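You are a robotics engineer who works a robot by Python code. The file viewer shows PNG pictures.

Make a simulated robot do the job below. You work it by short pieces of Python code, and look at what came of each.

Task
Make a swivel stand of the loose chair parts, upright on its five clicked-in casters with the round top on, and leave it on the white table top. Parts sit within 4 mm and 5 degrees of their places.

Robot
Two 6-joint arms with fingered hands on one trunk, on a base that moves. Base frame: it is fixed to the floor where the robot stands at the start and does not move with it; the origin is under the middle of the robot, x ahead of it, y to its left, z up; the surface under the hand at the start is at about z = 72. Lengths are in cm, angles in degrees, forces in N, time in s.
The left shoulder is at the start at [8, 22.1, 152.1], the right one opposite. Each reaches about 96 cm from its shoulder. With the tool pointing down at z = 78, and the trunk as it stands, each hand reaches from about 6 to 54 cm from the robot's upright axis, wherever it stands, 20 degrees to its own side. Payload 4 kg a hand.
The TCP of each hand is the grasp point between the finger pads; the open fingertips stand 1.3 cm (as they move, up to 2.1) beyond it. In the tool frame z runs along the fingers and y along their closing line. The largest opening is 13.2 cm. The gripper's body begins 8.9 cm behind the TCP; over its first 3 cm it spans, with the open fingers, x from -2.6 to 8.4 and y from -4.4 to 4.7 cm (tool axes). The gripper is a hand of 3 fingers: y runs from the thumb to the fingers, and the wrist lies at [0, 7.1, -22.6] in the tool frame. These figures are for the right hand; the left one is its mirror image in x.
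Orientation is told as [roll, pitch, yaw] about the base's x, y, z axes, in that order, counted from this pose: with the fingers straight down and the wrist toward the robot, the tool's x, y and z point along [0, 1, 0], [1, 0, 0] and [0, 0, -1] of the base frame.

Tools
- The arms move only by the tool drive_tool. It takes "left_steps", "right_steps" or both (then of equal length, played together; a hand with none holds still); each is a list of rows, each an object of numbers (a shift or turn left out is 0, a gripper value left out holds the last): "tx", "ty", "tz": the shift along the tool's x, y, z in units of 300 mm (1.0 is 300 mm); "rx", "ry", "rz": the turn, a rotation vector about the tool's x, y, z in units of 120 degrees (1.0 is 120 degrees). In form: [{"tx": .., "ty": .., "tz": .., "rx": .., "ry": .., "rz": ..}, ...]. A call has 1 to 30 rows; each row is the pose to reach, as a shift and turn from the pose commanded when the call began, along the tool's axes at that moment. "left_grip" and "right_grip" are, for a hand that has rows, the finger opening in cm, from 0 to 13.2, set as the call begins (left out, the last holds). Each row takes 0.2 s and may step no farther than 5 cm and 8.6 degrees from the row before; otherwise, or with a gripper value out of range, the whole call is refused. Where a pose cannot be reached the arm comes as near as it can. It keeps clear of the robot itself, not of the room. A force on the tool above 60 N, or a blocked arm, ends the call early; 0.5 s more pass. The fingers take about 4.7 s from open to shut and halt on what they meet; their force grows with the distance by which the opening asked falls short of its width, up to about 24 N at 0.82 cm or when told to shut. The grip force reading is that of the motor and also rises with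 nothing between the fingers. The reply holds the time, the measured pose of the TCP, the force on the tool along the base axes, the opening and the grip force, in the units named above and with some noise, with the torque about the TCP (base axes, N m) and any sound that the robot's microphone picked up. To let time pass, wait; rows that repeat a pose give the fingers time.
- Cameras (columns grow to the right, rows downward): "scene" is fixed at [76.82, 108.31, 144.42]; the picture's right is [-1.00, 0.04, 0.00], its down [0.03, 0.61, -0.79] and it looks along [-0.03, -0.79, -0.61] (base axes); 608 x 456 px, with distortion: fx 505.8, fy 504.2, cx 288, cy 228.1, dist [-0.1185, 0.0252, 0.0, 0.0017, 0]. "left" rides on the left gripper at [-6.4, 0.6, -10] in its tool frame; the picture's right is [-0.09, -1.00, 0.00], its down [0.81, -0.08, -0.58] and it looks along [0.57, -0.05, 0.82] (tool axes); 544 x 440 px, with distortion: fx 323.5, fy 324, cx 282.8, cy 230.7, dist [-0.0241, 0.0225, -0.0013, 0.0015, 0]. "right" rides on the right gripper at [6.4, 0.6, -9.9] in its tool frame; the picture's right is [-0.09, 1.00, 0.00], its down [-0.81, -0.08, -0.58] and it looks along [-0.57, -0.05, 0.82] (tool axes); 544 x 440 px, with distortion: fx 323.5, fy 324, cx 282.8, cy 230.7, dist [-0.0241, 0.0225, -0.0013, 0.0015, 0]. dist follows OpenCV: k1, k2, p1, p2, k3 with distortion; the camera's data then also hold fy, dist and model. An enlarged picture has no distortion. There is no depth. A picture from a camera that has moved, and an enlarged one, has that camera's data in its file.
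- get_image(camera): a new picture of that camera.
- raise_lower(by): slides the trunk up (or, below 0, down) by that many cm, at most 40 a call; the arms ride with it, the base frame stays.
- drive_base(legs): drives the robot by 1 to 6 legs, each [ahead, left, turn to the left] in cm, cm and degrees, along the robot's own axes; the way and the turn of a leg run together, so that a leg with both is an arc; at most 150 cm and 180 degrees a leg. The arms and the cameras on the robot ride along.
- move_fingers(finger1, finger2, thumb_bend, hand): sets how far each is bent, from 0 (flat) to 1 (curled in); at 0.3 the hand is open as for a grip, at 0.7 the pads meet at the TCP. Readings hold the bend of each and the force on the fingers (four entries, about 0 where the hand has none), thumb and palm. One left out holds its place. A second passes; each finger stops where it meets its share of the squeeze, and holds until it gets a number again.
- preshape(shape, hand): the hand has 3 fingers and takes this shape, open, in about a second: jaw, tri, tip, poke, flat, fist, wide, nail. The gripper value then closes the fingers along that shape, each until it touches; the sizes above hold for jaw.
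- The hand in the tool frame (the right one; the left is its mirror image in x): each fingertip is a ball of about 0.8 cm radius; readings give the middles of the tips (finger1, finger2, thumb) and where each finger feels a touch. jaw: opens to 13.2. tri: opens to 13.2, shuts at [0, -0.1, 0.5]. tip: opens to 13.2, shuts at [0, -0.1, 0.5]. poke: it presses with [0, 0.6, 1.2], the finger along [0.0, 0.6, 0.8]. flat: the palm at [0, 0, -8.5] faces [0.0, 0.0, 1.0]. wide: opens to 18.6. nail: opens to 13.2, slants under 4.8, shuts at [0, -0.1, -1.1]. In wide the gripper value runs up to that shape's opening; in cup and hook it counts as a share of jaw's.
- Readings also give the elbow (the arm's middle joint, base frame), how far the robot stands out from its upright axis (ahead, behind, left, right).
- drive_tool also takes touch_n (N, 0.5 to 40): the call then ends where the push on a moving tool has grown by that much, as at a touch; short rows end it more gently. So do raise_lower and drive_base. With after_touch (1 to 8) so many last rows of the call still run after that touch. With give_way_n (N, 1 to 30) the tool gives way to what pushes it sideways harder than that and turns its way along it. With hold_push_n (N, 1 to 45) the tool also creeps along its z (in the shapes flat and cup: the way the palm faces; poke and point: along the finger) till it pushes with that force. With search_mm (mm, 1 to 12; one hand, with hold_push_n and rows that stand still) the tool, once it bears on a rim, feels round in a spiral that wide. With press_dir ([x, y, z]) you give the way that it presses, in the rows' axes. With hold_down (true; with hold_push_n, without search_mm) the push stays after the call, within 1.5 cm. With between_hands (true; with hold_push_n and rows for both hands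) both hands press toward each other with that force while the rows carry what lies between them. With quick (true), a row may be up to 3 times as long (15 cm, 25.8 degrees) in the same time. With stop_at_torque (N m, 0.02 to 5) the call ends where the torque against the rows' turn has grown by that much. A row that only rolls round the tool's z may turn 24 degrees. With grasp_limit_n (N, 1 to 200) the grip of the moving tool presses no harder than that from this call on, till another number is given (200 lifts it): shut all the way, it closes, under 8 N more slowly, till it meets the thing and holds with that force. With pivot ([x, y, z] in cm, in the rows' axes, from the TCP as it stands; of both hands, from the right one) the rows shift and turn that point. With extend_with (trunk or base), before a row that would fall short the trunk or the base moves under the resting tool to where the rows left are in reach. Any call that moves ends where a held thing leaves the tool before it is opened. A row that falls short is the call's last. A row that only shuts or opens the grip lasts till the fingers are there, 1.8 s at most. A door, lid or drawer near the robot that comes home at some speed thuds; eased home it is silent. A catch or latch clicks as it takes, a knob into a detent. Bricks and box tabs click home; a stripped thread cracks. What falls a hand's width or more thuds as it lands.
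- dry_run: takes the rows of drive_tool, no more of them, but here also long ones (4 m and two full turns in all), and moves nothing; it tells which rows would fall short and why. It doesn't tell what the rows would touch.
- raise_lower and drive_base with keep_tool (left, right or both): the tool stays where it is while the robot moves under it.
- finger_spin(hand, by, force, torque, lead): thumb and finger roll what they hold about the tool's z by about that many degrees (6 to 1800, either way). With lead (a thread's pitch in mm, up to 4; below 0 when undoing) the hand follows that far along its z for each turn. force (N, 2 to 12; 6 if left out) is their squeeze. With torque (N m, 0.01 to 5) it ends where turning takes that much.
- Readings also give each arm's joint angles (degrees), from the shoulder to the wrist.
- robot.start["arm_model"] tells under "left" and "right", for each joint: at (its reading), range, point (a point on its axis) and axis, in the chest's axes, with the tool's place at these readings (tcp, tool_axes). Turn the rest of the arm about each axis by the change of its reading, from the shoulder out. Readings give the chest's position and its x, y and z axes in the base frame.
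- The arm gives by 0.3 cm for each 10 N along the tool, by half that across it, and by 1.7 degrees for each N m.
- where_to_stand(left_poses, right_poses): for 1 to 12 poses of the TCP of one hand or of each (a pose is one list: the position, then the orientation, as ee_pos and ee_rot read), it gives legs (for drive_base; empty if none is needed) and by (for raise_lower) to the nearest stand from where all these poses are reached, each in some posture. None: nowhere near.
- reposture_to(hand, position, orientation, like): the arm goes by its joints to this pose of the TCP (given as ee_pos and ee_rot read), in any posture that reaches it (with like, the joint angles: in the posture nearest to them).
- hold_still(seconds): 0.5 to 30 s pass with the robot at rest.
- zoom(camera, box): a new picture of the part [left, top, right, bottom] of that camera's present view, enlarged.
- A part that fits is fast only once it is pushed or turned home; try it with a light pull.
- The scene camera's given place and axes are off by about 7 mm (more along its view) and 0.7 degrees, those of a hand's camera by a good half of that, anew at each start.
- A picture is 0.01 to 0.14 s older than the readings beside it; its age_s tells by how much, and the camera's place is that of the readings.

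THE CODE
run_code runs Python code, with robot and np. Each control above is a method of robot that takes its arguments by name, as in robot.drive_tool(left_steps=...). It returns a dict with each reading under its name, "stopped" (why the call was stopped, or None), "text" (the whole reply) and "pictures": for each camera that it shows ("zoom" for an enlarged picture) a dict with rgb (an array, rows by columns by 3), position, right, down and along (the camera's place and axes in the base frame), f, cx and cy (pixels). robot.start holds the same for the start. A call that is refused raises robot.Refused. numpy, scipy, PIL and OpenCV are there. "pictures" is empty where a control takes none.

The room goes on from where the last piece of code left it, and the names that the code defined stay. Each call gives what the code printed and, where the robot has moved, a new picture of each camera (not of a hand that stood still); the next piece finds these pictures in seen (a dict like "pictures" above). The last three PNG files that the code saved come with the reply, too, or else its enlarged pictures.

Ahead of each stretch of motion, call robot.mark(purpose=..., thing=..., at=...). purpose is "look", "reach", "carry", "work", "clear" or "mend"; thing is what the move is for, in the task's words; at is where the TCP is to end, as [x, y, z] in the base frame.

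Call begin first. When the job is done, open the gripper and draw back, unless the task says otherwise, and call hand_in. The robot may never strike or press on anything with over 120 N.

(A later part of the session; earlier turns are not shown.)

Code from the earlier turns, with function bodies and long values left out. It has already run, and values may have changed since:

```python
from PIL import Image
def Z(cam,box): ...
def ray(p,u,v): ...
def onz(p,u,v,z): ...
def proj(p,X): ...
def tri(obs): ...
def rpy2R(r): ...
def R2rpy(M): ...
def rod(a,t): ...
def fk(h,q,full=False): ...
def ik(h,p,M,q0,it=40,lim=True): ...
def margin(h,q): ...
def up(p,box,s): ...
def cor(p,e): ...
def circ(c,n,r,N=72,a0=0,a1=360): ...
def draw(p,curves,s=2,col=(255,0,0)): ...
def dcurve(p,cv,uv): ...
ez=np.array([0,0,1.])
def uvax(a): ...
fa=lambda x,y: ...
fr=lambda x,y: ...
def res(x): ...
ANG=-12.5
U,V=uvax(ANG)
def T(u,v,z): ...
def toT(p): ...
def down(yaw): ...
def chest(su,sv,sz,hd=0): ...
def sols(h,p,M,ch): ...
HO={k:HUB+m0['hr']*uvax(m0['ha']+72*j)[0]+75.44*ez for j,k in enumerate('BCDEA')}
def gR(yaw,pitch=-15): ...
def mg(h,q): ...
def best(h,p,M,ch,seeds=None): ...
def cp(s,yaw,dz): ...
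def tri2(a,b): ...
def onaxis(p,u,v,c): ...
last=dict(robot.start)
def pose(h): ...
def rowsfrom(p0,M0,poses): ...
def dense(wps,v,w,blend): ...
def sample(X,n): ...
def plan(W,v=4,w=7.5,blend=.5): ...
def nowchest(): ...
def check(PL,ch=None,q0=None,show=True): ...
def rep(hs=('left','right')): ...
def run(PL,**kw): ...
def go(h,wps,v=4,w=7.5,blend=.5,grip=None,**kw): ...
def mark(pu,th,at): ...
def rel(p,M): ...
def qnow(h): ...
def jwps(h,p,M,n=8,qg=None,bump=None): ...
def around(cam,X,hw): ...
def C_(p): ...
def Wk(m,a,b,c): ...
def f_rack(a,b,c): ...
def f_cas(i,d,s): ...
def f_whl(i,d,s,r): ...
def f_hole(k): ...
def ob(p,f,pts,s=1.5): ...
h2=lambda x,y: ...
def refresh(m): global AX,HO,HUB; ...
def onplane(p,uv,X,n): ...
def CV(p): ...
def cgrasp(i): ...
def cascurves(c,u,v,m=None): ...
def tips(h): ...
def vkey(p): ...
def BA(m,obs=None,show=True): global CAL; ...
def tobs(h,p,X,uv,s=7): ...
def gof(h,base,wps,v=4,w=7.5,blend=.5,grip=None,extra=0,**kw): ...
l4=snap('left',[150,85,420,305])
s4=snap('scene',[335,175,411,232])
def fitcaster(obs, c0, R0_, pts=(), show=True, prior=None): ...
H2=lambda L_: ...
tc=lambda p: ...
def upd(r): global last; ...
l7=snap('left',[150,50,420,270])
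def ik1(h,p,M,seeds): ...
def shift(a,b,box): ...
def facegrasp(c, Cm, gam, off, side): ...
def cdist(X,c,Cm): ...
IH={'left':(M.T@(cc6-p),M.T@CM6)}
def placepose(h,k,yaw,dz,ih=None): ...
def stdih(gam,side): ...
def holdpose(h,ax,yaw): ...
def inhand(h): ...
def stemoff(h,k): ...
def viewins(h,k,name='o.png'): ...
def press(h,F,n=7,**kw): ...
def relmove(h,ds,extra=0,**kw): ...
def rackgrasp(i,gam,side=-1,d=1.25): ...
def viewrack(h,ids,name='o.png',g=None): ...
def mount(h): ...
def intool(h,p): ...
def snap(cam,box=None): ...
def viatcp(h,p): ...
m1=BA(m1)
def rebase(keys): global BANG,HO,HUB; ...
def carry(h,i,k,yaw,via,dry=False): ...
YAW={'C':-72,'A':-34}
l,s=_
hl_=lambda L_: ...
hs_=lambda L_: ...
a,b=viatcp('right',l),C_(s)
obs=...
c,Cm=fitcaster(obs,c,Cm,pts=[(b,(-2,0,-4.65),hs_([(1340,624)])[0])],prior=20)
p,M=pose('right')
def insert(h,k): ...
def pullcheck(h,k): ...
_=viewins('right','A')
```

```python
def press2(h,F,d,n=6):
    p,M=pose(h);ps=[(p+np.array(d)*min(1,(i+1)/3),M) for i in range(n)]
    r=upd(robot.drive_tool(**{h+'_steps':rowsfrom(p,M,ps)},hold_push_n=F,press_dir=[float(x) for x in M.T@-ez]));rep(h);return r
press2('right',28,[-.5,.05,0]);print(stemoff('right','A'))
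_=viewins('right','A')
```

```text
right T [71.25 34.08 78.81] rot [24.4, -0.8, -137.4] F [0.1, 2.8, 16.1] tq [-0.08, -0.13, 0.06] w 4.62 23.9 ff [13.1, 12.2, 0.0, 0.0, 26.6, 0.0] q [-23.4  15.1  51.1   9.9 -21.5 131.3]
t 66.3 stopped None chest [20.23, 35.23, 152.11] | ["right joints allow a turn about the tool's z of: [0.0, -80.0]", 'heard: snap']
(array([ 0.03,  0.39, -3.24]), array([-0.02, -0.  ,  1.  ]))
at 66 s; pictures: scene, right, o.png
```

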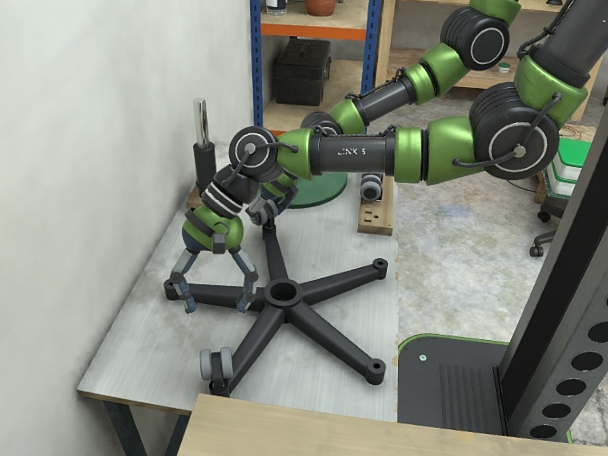

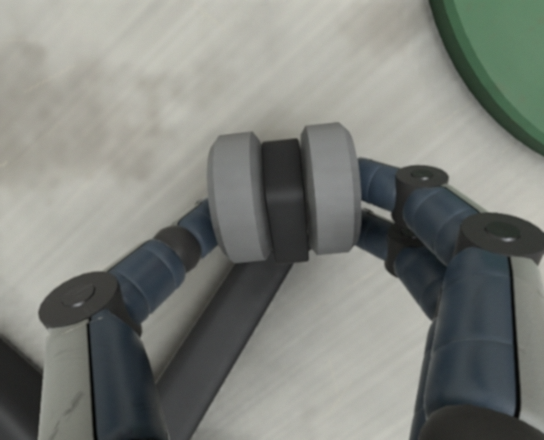

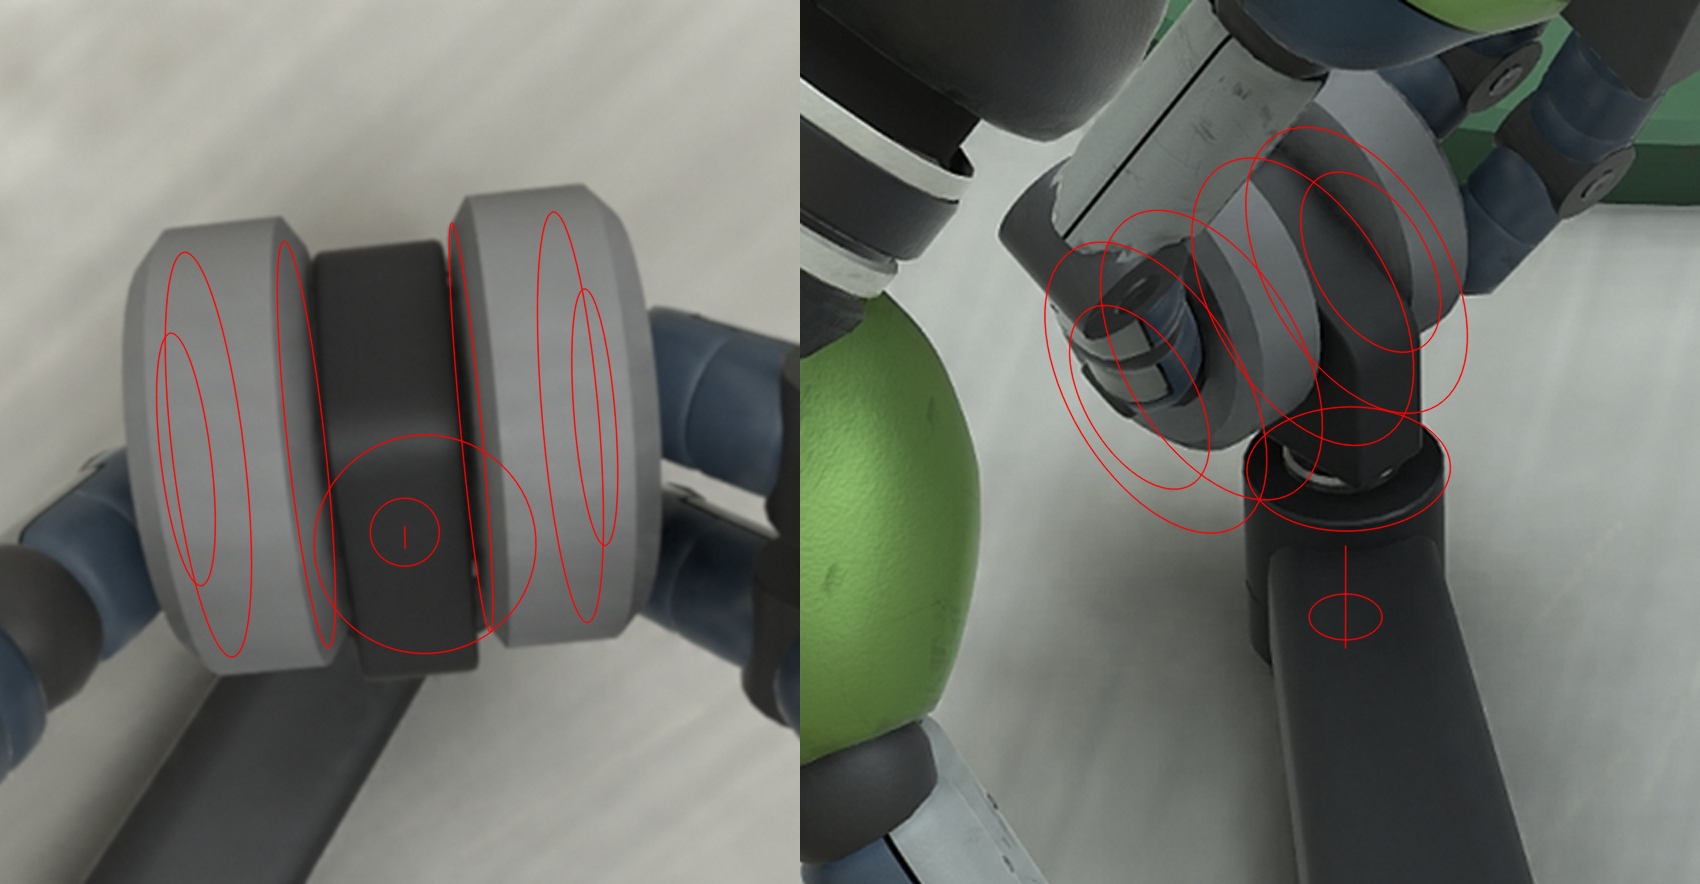

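```python
def pullcheck(h,k,lat=(0,0,0)):
    p,M=pose(h);D=last[h+'_force'][2]*.046+.5
    r=upd(robot.drive_tool(**{h+'_steps':rowsfrom(p,M,[(p+d*(D*ez+np.array(lat)),M) for d in (.35,.7,1,1,1)])}));rep(h);return r[h+'_force'][2]
pullcheck('right','A',[.25,0,0])
_=viewins('right','A')
```

```text
right T [71.17 33.75 79.04] rot [23.6, -1.1, -137.6] F [-0.6, 2.9, -5.1] tq [0.08, -0.04, 0.01] w 4.53 24.5 ff [11.2, 11.4, 0.0, 0.1, 24.1, 0.0] q [-23.1  14.4  53.1  10.2 -23.6 131.5]
t 67.4 stopped None chest [20.55, 35.12, 152.05] | ["right joints allow a turn about the tool's z of: [0.0, -90.0]"]
at 67 s; pictures: scene, o.png
```

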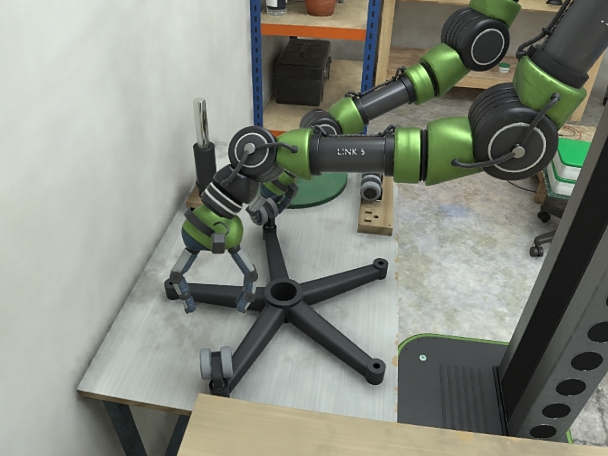

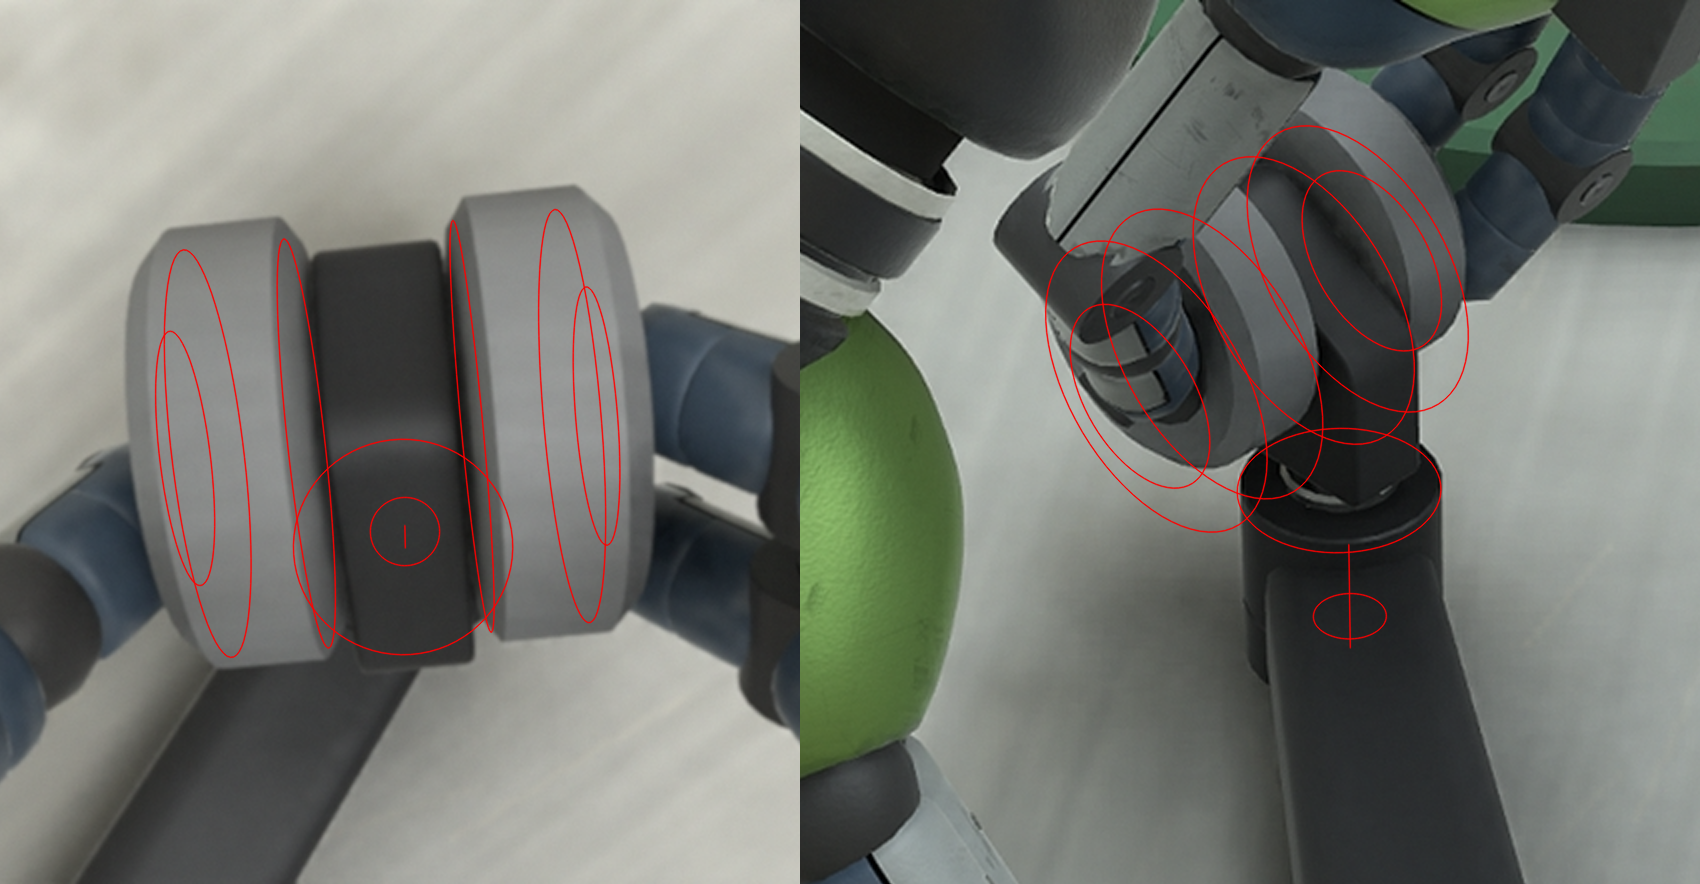

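```python
def release(h,dz=-.2,w=6.0):
    mark('clear','caster',pose(h)[0]+5*ez);relmove(h,[dz*ez]*5,**{h+'_grip':w})
release('right')
p,M=pose('right');gr=rackgrasp(3,115,d=1.3)
PL=plan({'right':[(p-2*M[:,2],M),(p-5.5*M[:,2],M),(T(58,16,86),rod(ez,-15)@gr[1]),(gr[0]-5*gr[1][:,2],gr[1]),(gr[0]-2.6*gr[1][:,2],gr[1])]},v=3.5,blend=.3);check(PL)
mark('reach','caster',gr[0]);run(PL,right_grip=5.5)
go('right',[gr],v=.8,touch_n=5);print(last.get('right_touch'))
if not last['stopped']:
    upd(robot.drive_tool(right_steps=[{}],right_grip=0,grasp_limit_n=14));rep('right');print(last['right_fingertips'],last.get('right_touch'))
rebase(['D','E','hub'])
r5=viewrack('right',[3,2])
```

```text
right T [71.33 33.73 79.05] rot [23.5, -1.3, -137.6] F [0.3, 0.4, -0.7] tq [0.0, 0.02, 0.03] w 5.92 0.1 ff [0.0, 0.0, 0.0, 0.0, 0.1, 0.0] q [-23.   14.5  53.   10.4 -23.6 131.2]
t 68.5 stopped None chest [20.51, 35.09, 152.07] | ["right joints allow a turn about the tool's z of: [0.0, -80.0]"]
right 16 rows err 0.02 margin 17 maxstep 11.0 end [ 51. -13.  89.  41. -97.  26.]
right T [46.69  2.4  81.56] rot [25.1, 0.1, -102.2] F [1.3, 0.2, 0.1] tq [0.01, -0.02, -0.01] w 5.47 0.0 ff [0.0, 0.1, 0.0, 0.0, 0.1, 0.0] q [ 51.4 -13.3  88.   41.2 -96.3  25.6]
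t 72.2 stopped None chest [20.36, 34.96, 152.09] | ["right joints allow a turn about the tool's z of: [80.0, -150.0]"]
right T [47.92  2.57 79.31] rot [25.0, 0.1, -102.8] F [-0.2, 0.3, 0.3] tq [0.0, -0.02, -0.02] w 5.47 0.1 ff [0.0, 0.0, 0.1, 0.1, 0.0, 0.0] q [ 49.3 -10.7  81.4  41.9 -91.6  24.9]
t 74.0 stopped None chest [20.35, 34.96, 152.09] | ["right joints allow a turn about the tool's z of: [100.0, -180.0]"]
None
right T [47.91  2.6  79.29] rot [25.0, 0.1, -102.8] F [-0.3, 0.5, 0.6] tq [-0.01, -0.01, 0.02] w 4.54 14.1 ff [6.6, 6.5, 0.0, 0.0, 13.6, 0.0] q [ 49.3 -10.7  81.4  41.9 -91.6  24.9]
t 75.2 stopped None chest [20.36, 34.97, 152.09] | ["right joints allow a turn about the tool's z of: [100.0, -180.0]"]
[[1.15, 3.11, 0.49], [-1.27, 3.18, 0.54], [-0.03, -3.11, 0.44]] [[1.15, 2.45, 0.55], [-1.23, 2.48, 0.49], [-0.03, -2.48, 0.36]]
D 0.99 [ 0.03 -0.28  0.  ]; E 1.0 [ 0.06 -0.28  0.  ]; hub 0.99 [ 0.04 -0.24  0.  ]; turn 0.08357629643947334 fit 0.0061350761687997135
at 75 s; pictures: scene, right, o.png
```

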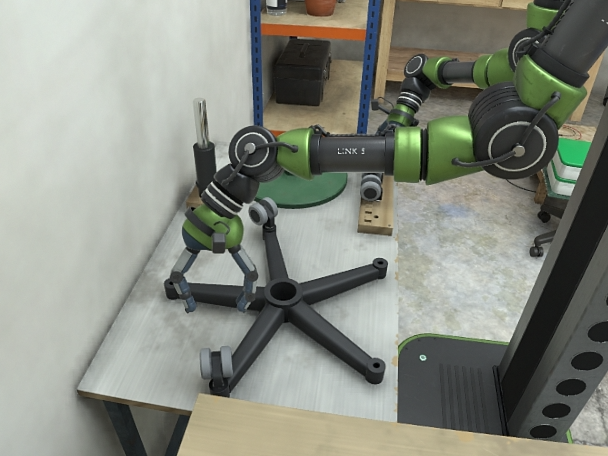

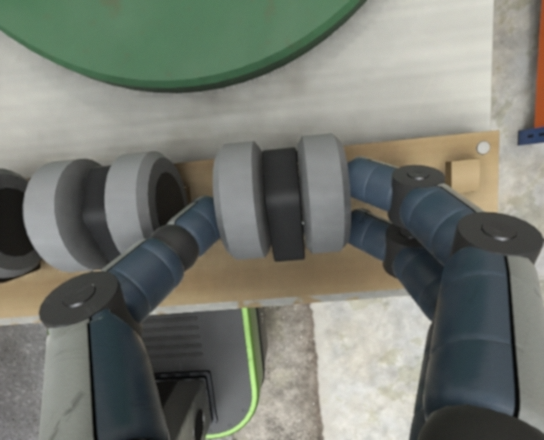

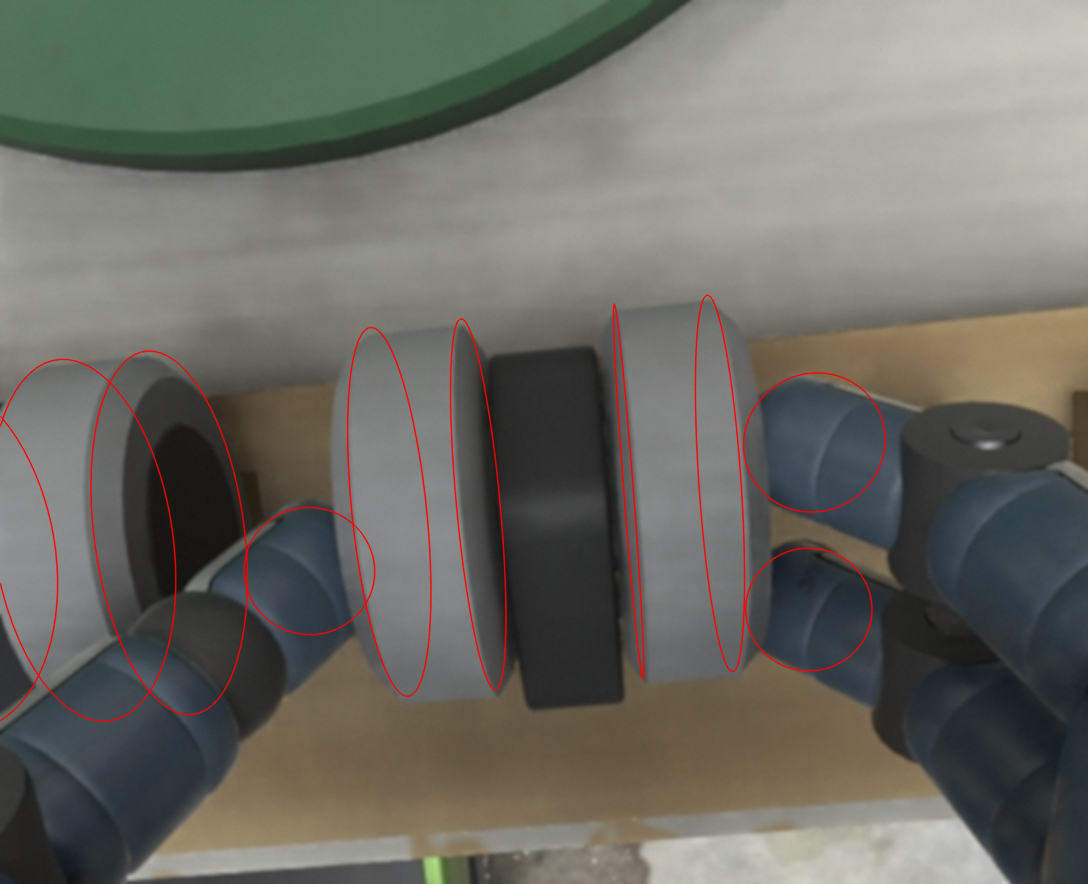

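```python
print('rack hole',toT(onz(C_(l7),*h2(693,52),74.35)),toT(onz(C_(l4),*h2(812,326),74.35)),toT(onz(C_(s4),*h2(1743,669),74.35)),toT(AX[0]))
SO=1.9
def placepose(h,k,yaw,dz,ih=None):
    c,Cm=ih or IH[h];W=rod(ez,ANG+yaw);ax=HO[k]+W@np.array([SO,0,3.2+dz]);A=W@Cm.T;return ax-A@c,A
def stemoff(h,k):
    c,Cm=inhand(h);return toT(c+Cm@[-SO,0,-5.2]-HO[k]),toT(Cm[:,2])
def viewins(h,k,name='o.png'):
    c,Cm=inhand(h);cv_=cascurves(c,Cm[:,0],Cm[:,1])[:6]+[circ(HO[k],ez,1.6),circ(c+Cm@[-SO,0,-4.65],Cm[:,2],.58)]
    s=around('scene',c-2.5*ez,42);l=snap(h,[130,70,440,322])
    Image.fromarray(np.hstack([draw(viatcp(h,l),cv_)[:,150:950],draw(C_(s),cv_)[:884,150:1050]])).save(name);return l,s
YAW['E']=0
_=carry('right',3,'E',0,[((49,6,87.5),0),((48,24,87),0),((47,36,85.5),0)])
```

```text
rack hole [46.5  24.77 74.35] [46.39 24.8  74.35] [46.61 24.82 74.35] [48.52 24.81 77.54]
right 19 rows err 0.02 margin 16 maxstep 9.0 end [-48. -17.  95.  19. -34. 118.]
right hand would fall short: row 7, 8, 9, 10, 11, 12, 13, 14, 15, 16, 17, 18, 19 (row 7: the arm would meet the robot's body; short by 1.8 cm and 0.0 degrees; another posture of the arm reaches the last pose; with extend_with the robot looks for a place from which the rows are in reach)
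right fingertips at the last pose, as now bent (base frame): [[54.9, 27.7, 82.9], [52.8, 28.2, 81.9], [55.2, 34.0, 82.5]]
at 75 s; pictures: scene
```

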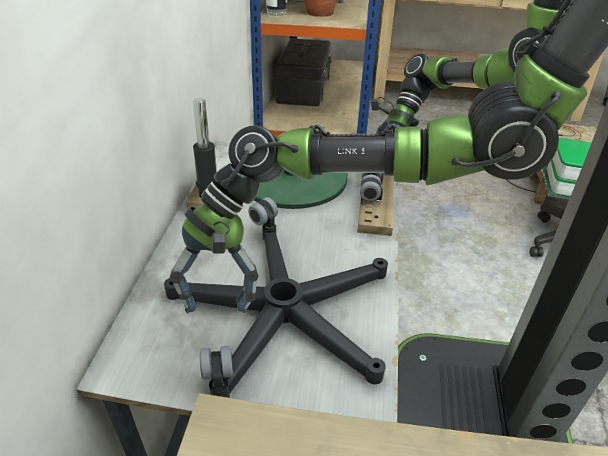

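```python
SO=1.96;YAW['E']=10
_=carry('right',3,'E',10,[((56,5,84),0),((57,20,84),5),((53,33,84),10)])
```

```text
right 20 rows err 0.0 margin 19 maxstep 7.0 end [-44. -17.  95.  33. -40.  97.]
right T [46.36 42.23 83.02] rot [24.9, -0.3, -92.9] F [-0.1, 0.6, -1.1] tq [-0.04, -0.02, 0.03] w 4.54 13.8 ff [6.8, 6.8, 0.1, 0.0, 13.4, 0.1] q [-43.8 -17.3  93.7  33.1 -39.4  96. ]
t 79.8 stopped None chest [20.34, 34.97, 152.08] | ["right joints allow a turn about the tool's z of: [20.0, -310.0]"]
(array([-0.14, -0.18,  0.77]), array([0.  , 0.01, 1.  ]))
at 80 s; pictures: scene, right, o.png
```

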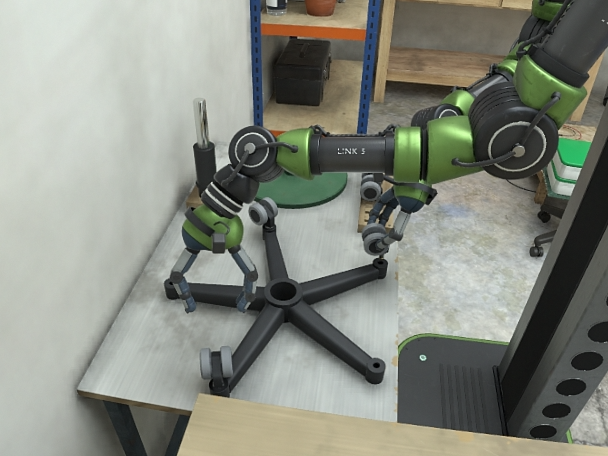

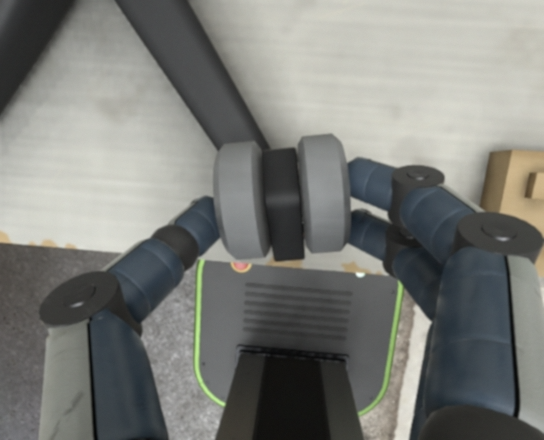

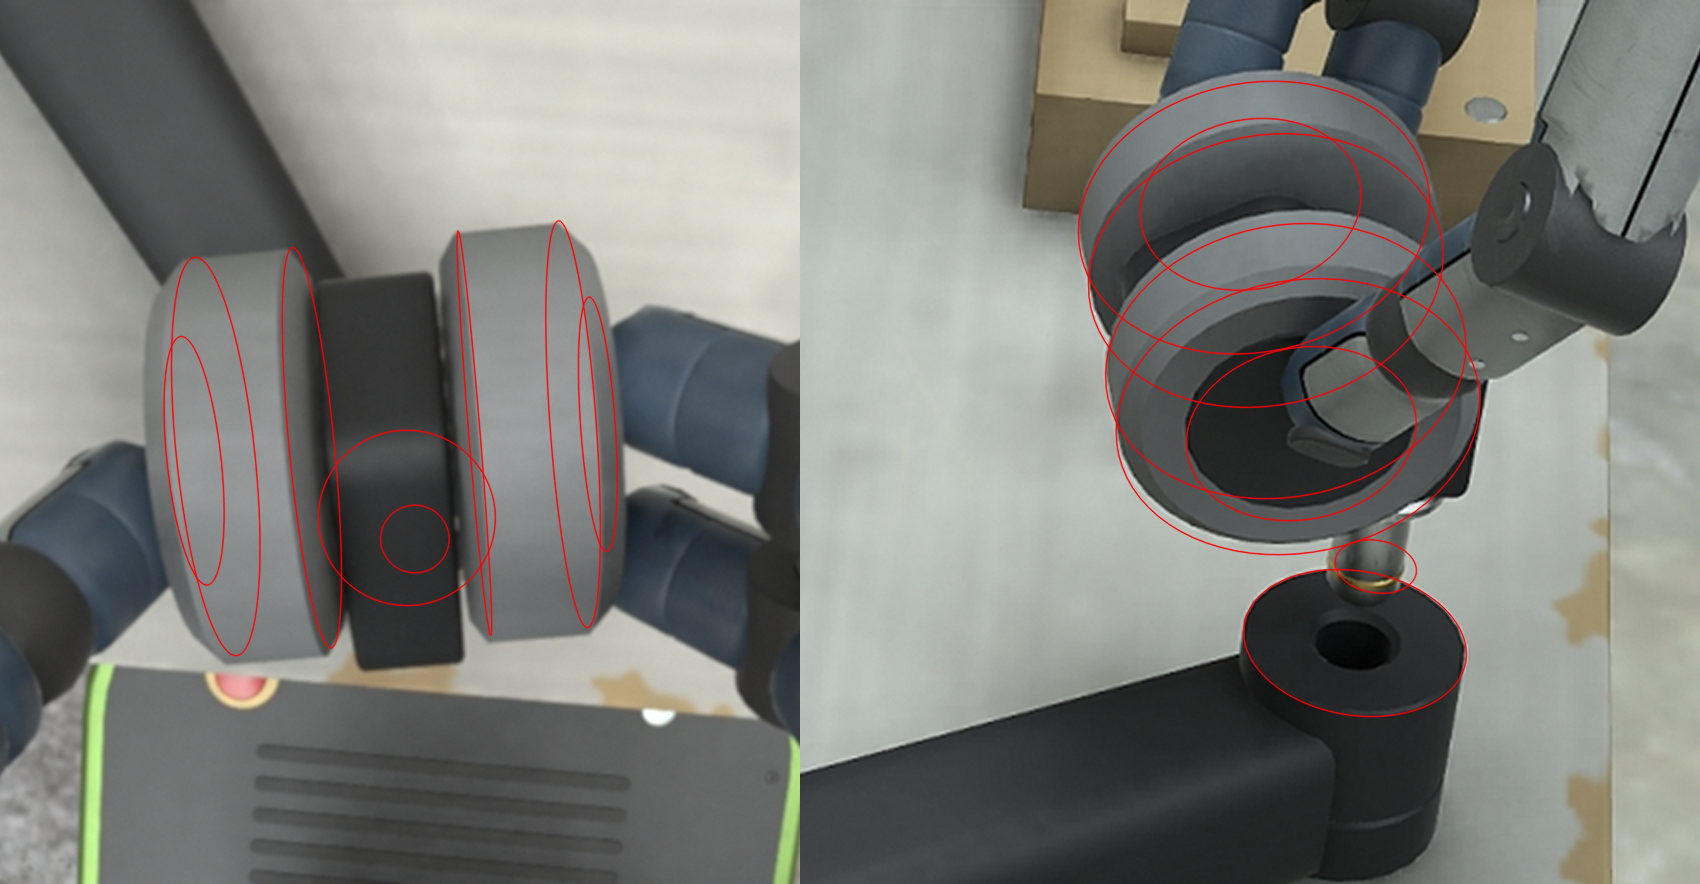

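```python
def adjust(h,d,tilt):
    c,Cm=inhand(h);p,M=pose(h);IH[h]=(M.T@(c+d-p),M.T@Cm@rod([0,1,0],tilt))
adjust('right',.15*ez,-1.5);print(stemoff('right','E'))
def insert(h,k,ff):
    g1=placepose(h,k,YAW[k],2.55);g2=placepose(h,k,YAW[k],0.25)
    mark('work','caster',g2[0]);go(h,[g1,g2],v=.4,w=1.5,blend=.3,touch_n=5,grasp_limit_n=200);o=stemoff(h,k);print(o)
    if o[0][2]<-1.4:
        press2(h,26,ff,7);print(stemoff(h,k));return 'snap' in last['text']
    return False
if insert('right','E',-.3*U-.15*V):pullcheck('right','E',.25*U+.12*V)
_=viewins('right','E')
```

```text
(array([-0.01, -0.16,  0.88]), array([-0.03,  0.  ,  1.  ]))
right T [46.52 42.34 80.26] rot [23.8, 0.2, -92.9] F [0.5, 0.3, -0.3] tq [-0.04, 0.0, -0.01] w 4.54 24.2 ff [11.8, 12.0, 0.0, 0.1, 23.5, 0.0] q [-43.  -15.1  87.5  37.6 -37.2  91.4]
t 82.1 stopped None chest [20.35, 34.97, 152.08] | ["right joints allow a turn about the tool's z of: [20.0, -310.0]"]
(array([ 0.02, -0.01, -1.86]), array([-0., -0.,  1.]))
right T [46.47 42.51 79.69] rot [24.6, 0.4, -92.9] F [-3.0, 0.2, 23.5] tq [-0.11, -0.11, 0.06] w 4.67 23.5 ff [14.1, 13.8, 0.0, 0.2, 27.4, 0.0] q [-43.4 -14.9  86.1  38.5 -35.5  90. ]
t 83.6 stopped None chest [19.99, 35.04, 152.08] | ["right joints allow a turn about the tool's z of: [20.0, -310.0]", 'heard: snap']
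(array([ 0.06,  0.19, -2.45]), array([-0.02, -0.01,  1.  ]))
right T [46.52 42.51 80.17] rot [23.6, 0.3, -92.9] F [1.7, -0.4, -8.2] tq [-0.09, 0.04, 0.07] w 4.64 24.6 ff [10.8, 12.6, 0.1, 0.1, 23.6, 0.1] q [-43.  -15.1  87.5  37.5 -37.4  91.5]
t 84.8 stopped None chest [20.42, 35.06, 152.08] | ["right joints allow a turn about the tool's z of: [20.0, -310.0]"]
at 85 s; pictures: scene, right, o.png
```

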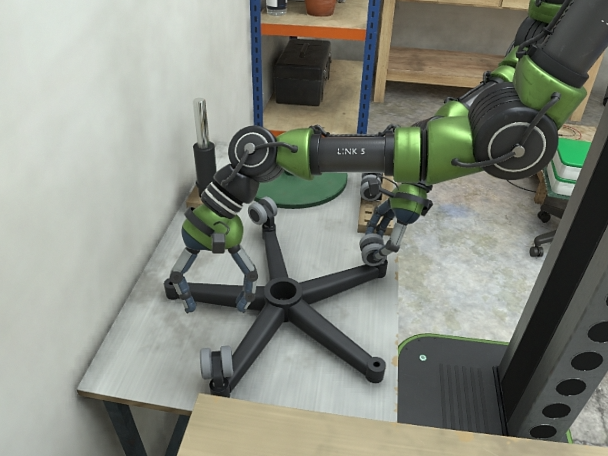

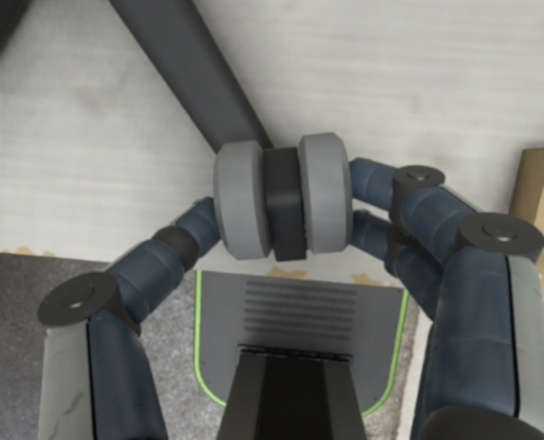

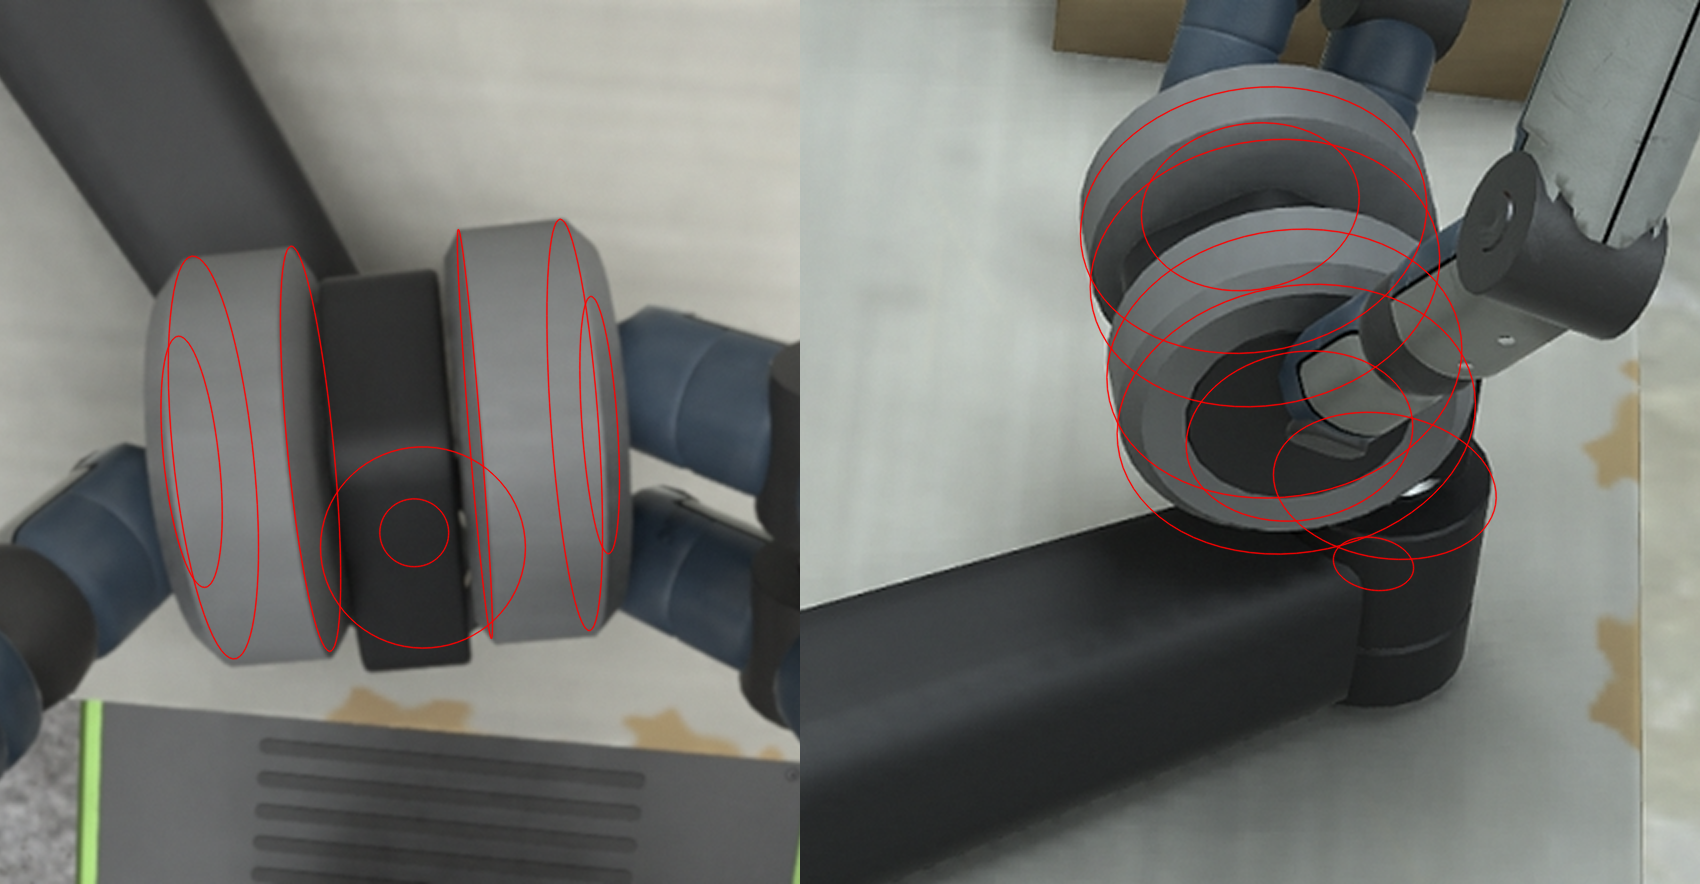

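```python
release('right',-.55)
ch0=nowchest()
for dz in (0,-7,-13):
    ch=(ch0[0]+dz*ez,ch0[1]);print('trunk',dz)
    for gam in (100,115):
        ih=stdih(gam,-1)
        for h,i in (('left',2),('left',1),('right',2)):
            g=rackgrasp(i,gam);print(' ',gam,h,i,[best(h,g[0]+z*ez,g[1],ch) for z in (0,6)])
        for h,k in (('left','D'),('left','B'),('right','D')):print('   ',h,k,{y:min(round(best(h,*placepose(h,k,y,z,ih),ch)[0]) for z in (0,5)) for y in (-72,-54,-36,-18,0,18,36)})
```

```text
right T [46.53 42.46 79.75] rot [23.7, 0.3, -92.9] F [-0.5, -0.5, 0.0] tq [0.03, -0.02, 0.01] w 5.89 0.0 ff [0.1, 0.0, 0.0, 0.0, 0.1, 0.1] q [-43.  -14.9  86.7  38.2 -36.7  90.7]
t 85.9 stopped None chest [20.47, 35.08, 152.08] | ["right joints allow a turn about the tool's z of: [20.0, -310.0]"]
trunk 0
  100 left 2 [(-99, None), (-99, None)]
  100 left 1 [(-99, None), (np.float64(14.183769571992947), [-64, 38, 29, -24, -101, -19])]
  100 right 2 [(np.float64(25.267829579234643), [30, -12, 87, 39, -90, 51]), (np.float64(17.44165321502237), [30, -15, 99, 39, -98, 58])]
    left D {-72: 3, -54: 18, -36: 38, -18: 40, 0: 39, 18: 26, 36: 15}
    left B {-72: -99, -54: -99, -36: -99, -18: -99, 0: -99, 18: -99, 36: -99}
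    right D {-72: -99, -54: -1, -36: 17, -18: -99, 0: 23, 18: 18, 36: 5}
  115 left 2 [(-99, None), (-99, None)]
  115 left 1 [(-99, None), (np.float64(13.956553046163606), [-70, 33, 35, -32, -101, -7])]
  115 right 2 [(np.float64(31.574215817980402), [37, -18, 88, 45, -83, 33]), (np.float64(24.688630366735723), [37, -22, 101, 45, -90, 39])]
    left D {-72: 24, -54: 1, -36: 29, -18: 34, 0: 35, 18: 36, 36: 21}
    left B {-72: -99, -54: -99, -36: -99, -18: -99, 0: -99, 18: -99, 36: -99}
    right D {-72: -99, -54: -99, -36: -99, -18: 5, 0: 10, 18: 29, 36: 29}
trunk -7
  100 left 2 [(-99, None), (-99, None)]
  100 left 1 [(np.float64(11.020262980963523), [-64, 36, 35, -24, -104, -21]), (-99, None)]
  100 right 2 [(np.float64(16.166024629404163), [30, -15, 101, 39, -99, 59]), (np.float64(8.574109311053377), [30, -16, 112, 41, -106, 65])]
    left D {-72: -99, -54: 17, -36: 26, -18: 27, 0: 29, 18: 17, 36: 6}
    left B {-72: 4, -54: -99, -36: -99, -18: -99, 0: -99, 18: -99, 36: -99}
    right D {-72: 30, -54: 31, -36: 9, -18: -99, 0: 27, 18: 44, 36: 39}
  115 left 2 [(-99, None), (np.float64(-2.9096891968472374), [-73, 51, 12, -30, -99, -3])]
  115 left 1 [(np.float64(11.314413399974924), [-70, 31, 39, -32, -104, -9]), (-99, None)]
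  115 right 2 [(np.float64(23.567266510380065), [37, -22, 103, 45, -91, 41]), (np.float64(16.774337687366184), [37, -24, 115, 46, -98, 47])]
    left D {-72: 16, -54: -99, -36: 26, -18: 26, 0: 27, 18: 29, 36: 13}
    left B {-72: 4, -54: 22, -36: 22, -18: 12, 0: -99, 18: -99, 36: -99}
    right D {-72: -99, -54: 11, -36: 17, -18: -99, 0: 17, 18: 41, 36: 45}
trunk -13
  100 left 2 [(-99, None), (-99, None)]
  100 left 1 [(-99, None), (-99, None)]
  100 right 2 [(np.float64(8.574109311053377), [30, -16, 112, 41, -106, 65]), (np.float64(0.9718099860891982), [30, -15, 121, 43, -114, 72])]
    left D {-72: -99, -54: 15, -36: 16, -18: 17, 0: 19, 18: 10, 36: -99}
    left B {-72: 22, -54: 30, -36: 22, -18: 4, 0: -99, 18: -99, 36: -99}
    right D {-72: 35, -54: 25, -36: 5, -18: 0, 0: 24, 18: 46, 36: 39}
  115 left 2 [(np.float64(-2.9096891968472374), [-73, 51, 12, -30, -99, -3]), (-99, None)]
  115 left 1 [(-99, None), (-99, None)]
  115 right 2 [(np.float64(16.774337687366184), [37, -24, 115, 46, -98, 47]), (np.float64(9.882344149030459), [37, -24, 125, 47, -105, 55])]
    left D {-72: 9, -54: -99, -36: 16, -18: 15, 0: 16, 18: 19, 36: 6}
    left B {-72: 13, -54: 41, -36: 41, -18: 36, 0: 26, 18: -99, 36: -99}
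    right D {-72: 18, -54: 27, -36: 10, -18: -99, 0: 19, 18: 41, 36: 45}
at 86 s; pictures: scene, right
```

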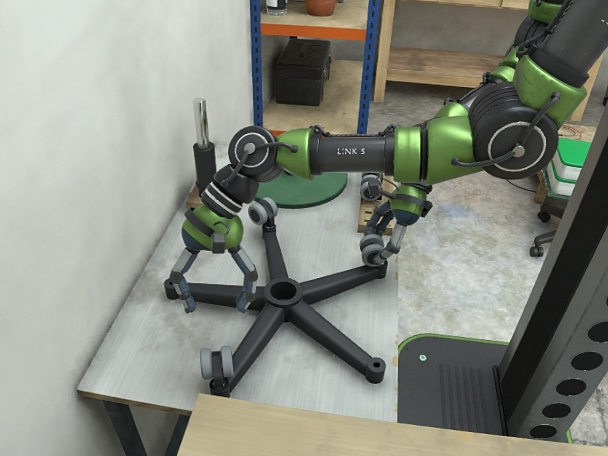

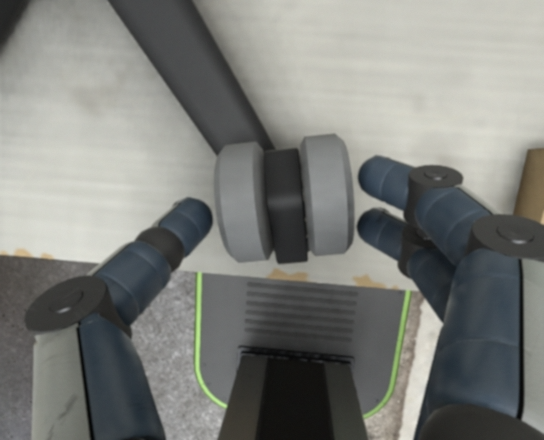

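```python
for dv in (-9,-14):
  for dz in (0,-7,-10):
    ch=(ch0[0]+dz*ez+dv*V,ch0[1]);print('dv',dv,'trunk',dz)
    for gam in (115,125):
        ih=stdih(gam,-1)
        print(' ',gam,[[round(best('left',rackgrasp(i,gam)[0]+z*ez,rackgrasp(i,gam)[1],ch)[0]) for z in (0,6)] for i in (2,1)],end=' ')
        for h,k in (('left','D'),('left','B')):print(k,{y:min(round(best(h,*placepose(h,k,y,z,ih),ch,[np.array([0,10,70,-20,-50,-130.])])[0]) for z in (0,5)) for y in (-72,-54,-36,-18)},end=' ')
        print()
```

```text
dv -9 trunk 0
  115 [[-99, 11], [18, 7]] D {-72: -99, -54: -99, -36: -99, -18: 37} B {-72: -99, -54: -99, -36: -99, -18: -99} 
  125 [[-99, 13], [19, 8]] D {-72: -99, -54: -99, -36: -99, -18: -99} B {-72: -99, -54: -99, -36: -99, -18: -99} 
dv -9 trunk -7
  115 [[9, -99], [5, -99]] D {-72: -99, -54: -99, -36: -99, -18: 29} B {-72: -99, -54: 20, -36: 23, -18: 19} 
  125 [[11, 0], [7, -99]] D {-72: -99, -54: -99, -36: -99, -18: 12} B {-72: -99, -54: 13, -36: 28, -18: 28} 
dv -9 trunk -10
  115 [[4, -99], [1, -99]] D {-72: -99, -54: -99, -36: -99, -18: 24} B {-72: -99, -54: 32, -36: 34, -18: 31} 
  125 [[5, -99], [3, -99]] D {-72: -99, -54: -99, -36: -99, -18: 15} B {-72: -99, -54: 20, -36: 38, -18: 38} 
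dv -14 trunk 0
  115 [[20, 8], [16, 6]] D {-72: -99, -54: -99, -36: -99, -18: 17} B {-72: -99, -54: -99, -36: -99, -18: -99} 
  125 [[15, 9], [17, 8]] D {-72: -99, -54: -99, -36: -99, -18: -99} B {-72: -99, -54: -99, -36: -99, -18: -99} 
dv -14 trunk -7
  115 [[6, -99], [5, -99]] D {-72: -99, -54: -99, -36: -99, -18: 20} B {-72: -99, -54: 14, -36: 20, -18: 17} 
  125 [[7, -99], [7, -99]] D {-72: -99, -54: -99, -36: -99, -18: -99} B {-72: -99, -54: -99, -36: 24, -18: 26} 
dv -14 trunk -10
  115 [[1, -99], [1, -99]] D {-72: -99, -54: -99, -36: -99, -18: 21} B {-72: -99, -54: 23, -36: 32, -18: 30} 
  125 [[3, -99], [3, -99]] D {-72: -99, -54: -99, -36: -99, -18: 3} B {-72: -99, -54: 8, -36: 35, -18: 37}
at 86 s; pictures: none, as the robot has not moved
```

```python
def frame(z,y):
    z=np.array(z,float);z/=np.linalg.norm(z);y=np.array(y,float);y=y-z*(y@z);y/=np.linalg.norm(y);return np.array([np.cross(y,z),y,z]).T
def jw(h,q0,q1,n=8,ch=None):
    c,C=ch or nowchest();return [(C@fk(h,q)[0]+c,C@fk(h,q)[1]) for q in [q0+s*(q1-q0) for s in np.linspace(0,1,n+1)]]
def ikw(h,g,q0,ch=None):
    c,C=ch or nowchest();return ik(h,C.T@(g[0]-c),C.T@g[1],q0)
gl=rackgrasp(1,112,1,1.3);pre=(gl[0]-8*gl[1][:,2],gl[1])
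print([q.round() for q in sols('left',*pre,nowchest())],[q.round() for q in sols('left',*gl,nowchest())],qnow('left'))
print('D',[q.round() for q in sols('left',*placepose('left','D',5,0,stdih(112,1)),nowchest())])
print('c2',[q.round() for q in sols('left',*rackgrasp(2,112,1,1.3),nowchest())])
chl=(ch0[0]-14*ez,ch0[1])
print('B',[q.round() for q in sols('left',*placepose('left','B',20,0,stdih(112,1)),chl)])
print('A grip',[q.round() for q in sols('left',T(68.4,40.4,74.3),down(-162),chl)])
Mh=frame(V,-U);print('park',[q.round() for q in sols('right',T(64,0,106),Mh,nowchest())],qnow('right'))
print('handover R',[q.round() for q in sols('right',T(69,38,101),Mh,chl)]);print('handover L',[q.round() for q in sols('left',T(69,38,108),frame(-V,-U),chl)]);print('final R',[q.round() for q in sols('right',T(69,60,82),down(180),chl)])
```

```text
[array([-66.,   3.,  82.,   0., -40., 148.])] [array([-62.,  10.,  60.,   6., -26., 139.])] [  -0.8   13.2   70.3  -40.2  -52.1 -152.5]
D [array([ 40., -20.,  92.,  44., -85.,  38.]), array([  40.,  -20.,   92., -136.,   85., -142.])]
c2 [array([-66.,  24.,  39.,  -0., -18., 148.])]
B [array([ -1.,  31.,  54.,  37., -57.,  90.]), array([  -1.,   31.,   54., -143.,   57.,  -90.])]
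A grip [array([ -28.,   15.,   72.,  -32.,  -61., -124.]), array([-28.,  15.,  72., 148.,  61.,  56.])]
park [array([ 47.,  32.,  36., -93.,  96., -22.]), array([ 47.,  32.,  36.,  87., -96., 159.])] [-43.  -14.9  86.7  38.2 -36.7  90.7]
handover R [array([  2.,   5.,  91., -95.,  52.,   9.]), array([   1.,    5.,   91.,   85.,  -52., -171.])]
handover L [array([  -0.,    7.,  102., -105.,   52.,   23.]), array([  -0.,    7.,  102.,   75.,  -52., -157.])]
final R [array([ -46.,   39.,   47.,  -32.,  -60., -124.]), array([-46.,  39.,  47., 148.,  60.,  56.])]
at 86 s; pictures: none, as the robot has not moved
```

```python
def baseR(al,th,ph=0):
    # columns eA,eT,n ; al: azimuth toward which the base is tipped; th: tilt 0..180
    d=uvax(ANG+al)[0];ax=np.cross(ez,d);B0=np.array([-d,np.cross(ez,-d),ez]).T
    return rod(d,ph)@rod(ax,th)@B0
def hubpos(piv,al,th):
    B=baseR(al,th);return piv+B@np.array([18.2,0,-6.5*(th>90)*(th-90)/90])+ez*2.5*min(1,th/90)
def GL(r=16.5,b=0,hh=1.9):return np.array([r,0,hh+.5]),frame([0,0,-1],[0,-1,0])@rod([0,1,0],b)
def GR(r=10.5,b=0,hh=2.1):return np.array([r,0,hh-.5]),frame([0,0,1],[0,-1,0])@rod([0,1,0],b)
def toolof(G,c,B):return c+B@G[0],B@G[1]
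def trace(h,ps,ch):
    res=[]
    for q in sols(h,*ps[0],ch):
        qs=[];ok=True
        for g in ps:
            q,e=ikw(h,g,q,ch);qs.append(q)
            if e>.1:ok=False;break
        if ok:qs=np.array(qs);res.append((round(min(mg(h,q) for q in qs)),round(np.abs(np.diff(qs,axis=0)).max()),qs[0].round().astype(int).tolist(),qs[-1].round().astype(int).tolist()))
    return res
for dv,dz in ((0,-14),(8,-14)):
    ch=(ch0[0]+dz*ez+dv*V,ch0[1]);print('stand',dv,dz)
    for ah in (108,90,72):
        ps=[]
        for s in np.linspace(0,1,19):
            al=108+s*(ah-108);piv=T(57.7,72.7,72)*(1-s)+s*T(64,35,72);ps.append(toolof(GL(),hubpos(piv,al,90*s),baseR(al,90*s)))
        print(' L',ah,trace('left',ps,ch))
        for ae in (108,90,72):
            ps=[]
            for s in np.linspace(0,1,19):
                al=ah+s*(ae-ah);piv=T(66,52,72)-18.2*uvax(ANG+ae)[0];ps.append(toolof(GR(),hubpos(piv,al,90+90*s),baseR(al,90+90*s)))
            print('    R',ah,ae,trace('right',ps,ch))
```

```text
stand 0 -14
 L 108 [(22, 10, [-29, 15, 72, -32, -62, -124], [-8, -11, 123, 50, -32, -136])]
    R 108 108 []
    R 108 90 [(1, 15, [6, 12, 87, 88, -74, -171], [-50, 40, 40, -36, -58, -117])]
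    R 108 72 []
 L 90 [(20, 8, [-29, 15, 72, -32, -62, -124], [-1, 0, 112, 72, -52, -152])]
    R 90 108 [(4, 7, [4, 10, 90, 83, -54, -168], [-50, 30, 57, -25, -55, -139])]
    R 90 90 [(6, 14, [5, 1, 100, 82, -56, -166], [-50, 40, 40, -36, -58, -117])]
    R 90 72 []
 L 72 [(12, 9, [-29, 15, 72, -32, -62, -124], [0, 11, 97, 83, -69, -160])]
    R 72 108 [(13, 10, [-1, 0, 101, 72, -33, -159], [-50, 30, 57, -25, -55, -139])]
    R 72 90 [(13, 12, [1, -8, 110, 73, -35, -159], [-50, 40, 40, -35, -58, -117])]
    R 72 72 []
stand 8 -14
 L 108 [(26, 8, [-37, 23, 60, -36, -63, -114], [-22, -8, 120, 24, -24, -112])]
    R 108 108 []
    R 108 90 [(0, 10, [16, 14, 83, 89, -84, -172], [-44, 26, 64, -30, -63, -128])]
    R 108 72 [(3, 14, [17, 5, 95, 89, -85, -169], [-43, 34, 50, -37, -68, -110])]
 L 90 [(25, 10, [-37, 23, 60, -36, -63, -114], [-13, 1, 110, 64, -42, -147])]
    R 90 108 [(2, 6, [14, 12, 87, 86, -64, -170], [-45, 19, 75, -20, -58, -148])]
    R 90 90 [(4, 9, [17, 4, 97, 85, -67, -168], [-44, 26, 64, -30, -63, -128])]
    R 90 72 [(5, 13, [18, -5, 107, 85, -69, -167], [-43, 34, 50, -37, -68, -110])]
 L 72 [(14, 10, [-37, 23, 60, -36, -63, -114], [-10, 12, 96, 79, -60, -158])]
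    R 72 108 [(8, 8, [11, 1, 100, 78, -44, -164], [-45, 19, 75, -20, -58, -148])]
    R 72 90 [(8, 9, [15, -7, 108, 79, -48, -164], [-44, 26, 64, -30, -63, -128])]
    R 72 72 [(7, 12, [16, -15, 116, 80, -49, -165], [-43, 34, 50, -37, -68, -110])]
at 86 s; pictures: none, as the robot has not moved
```

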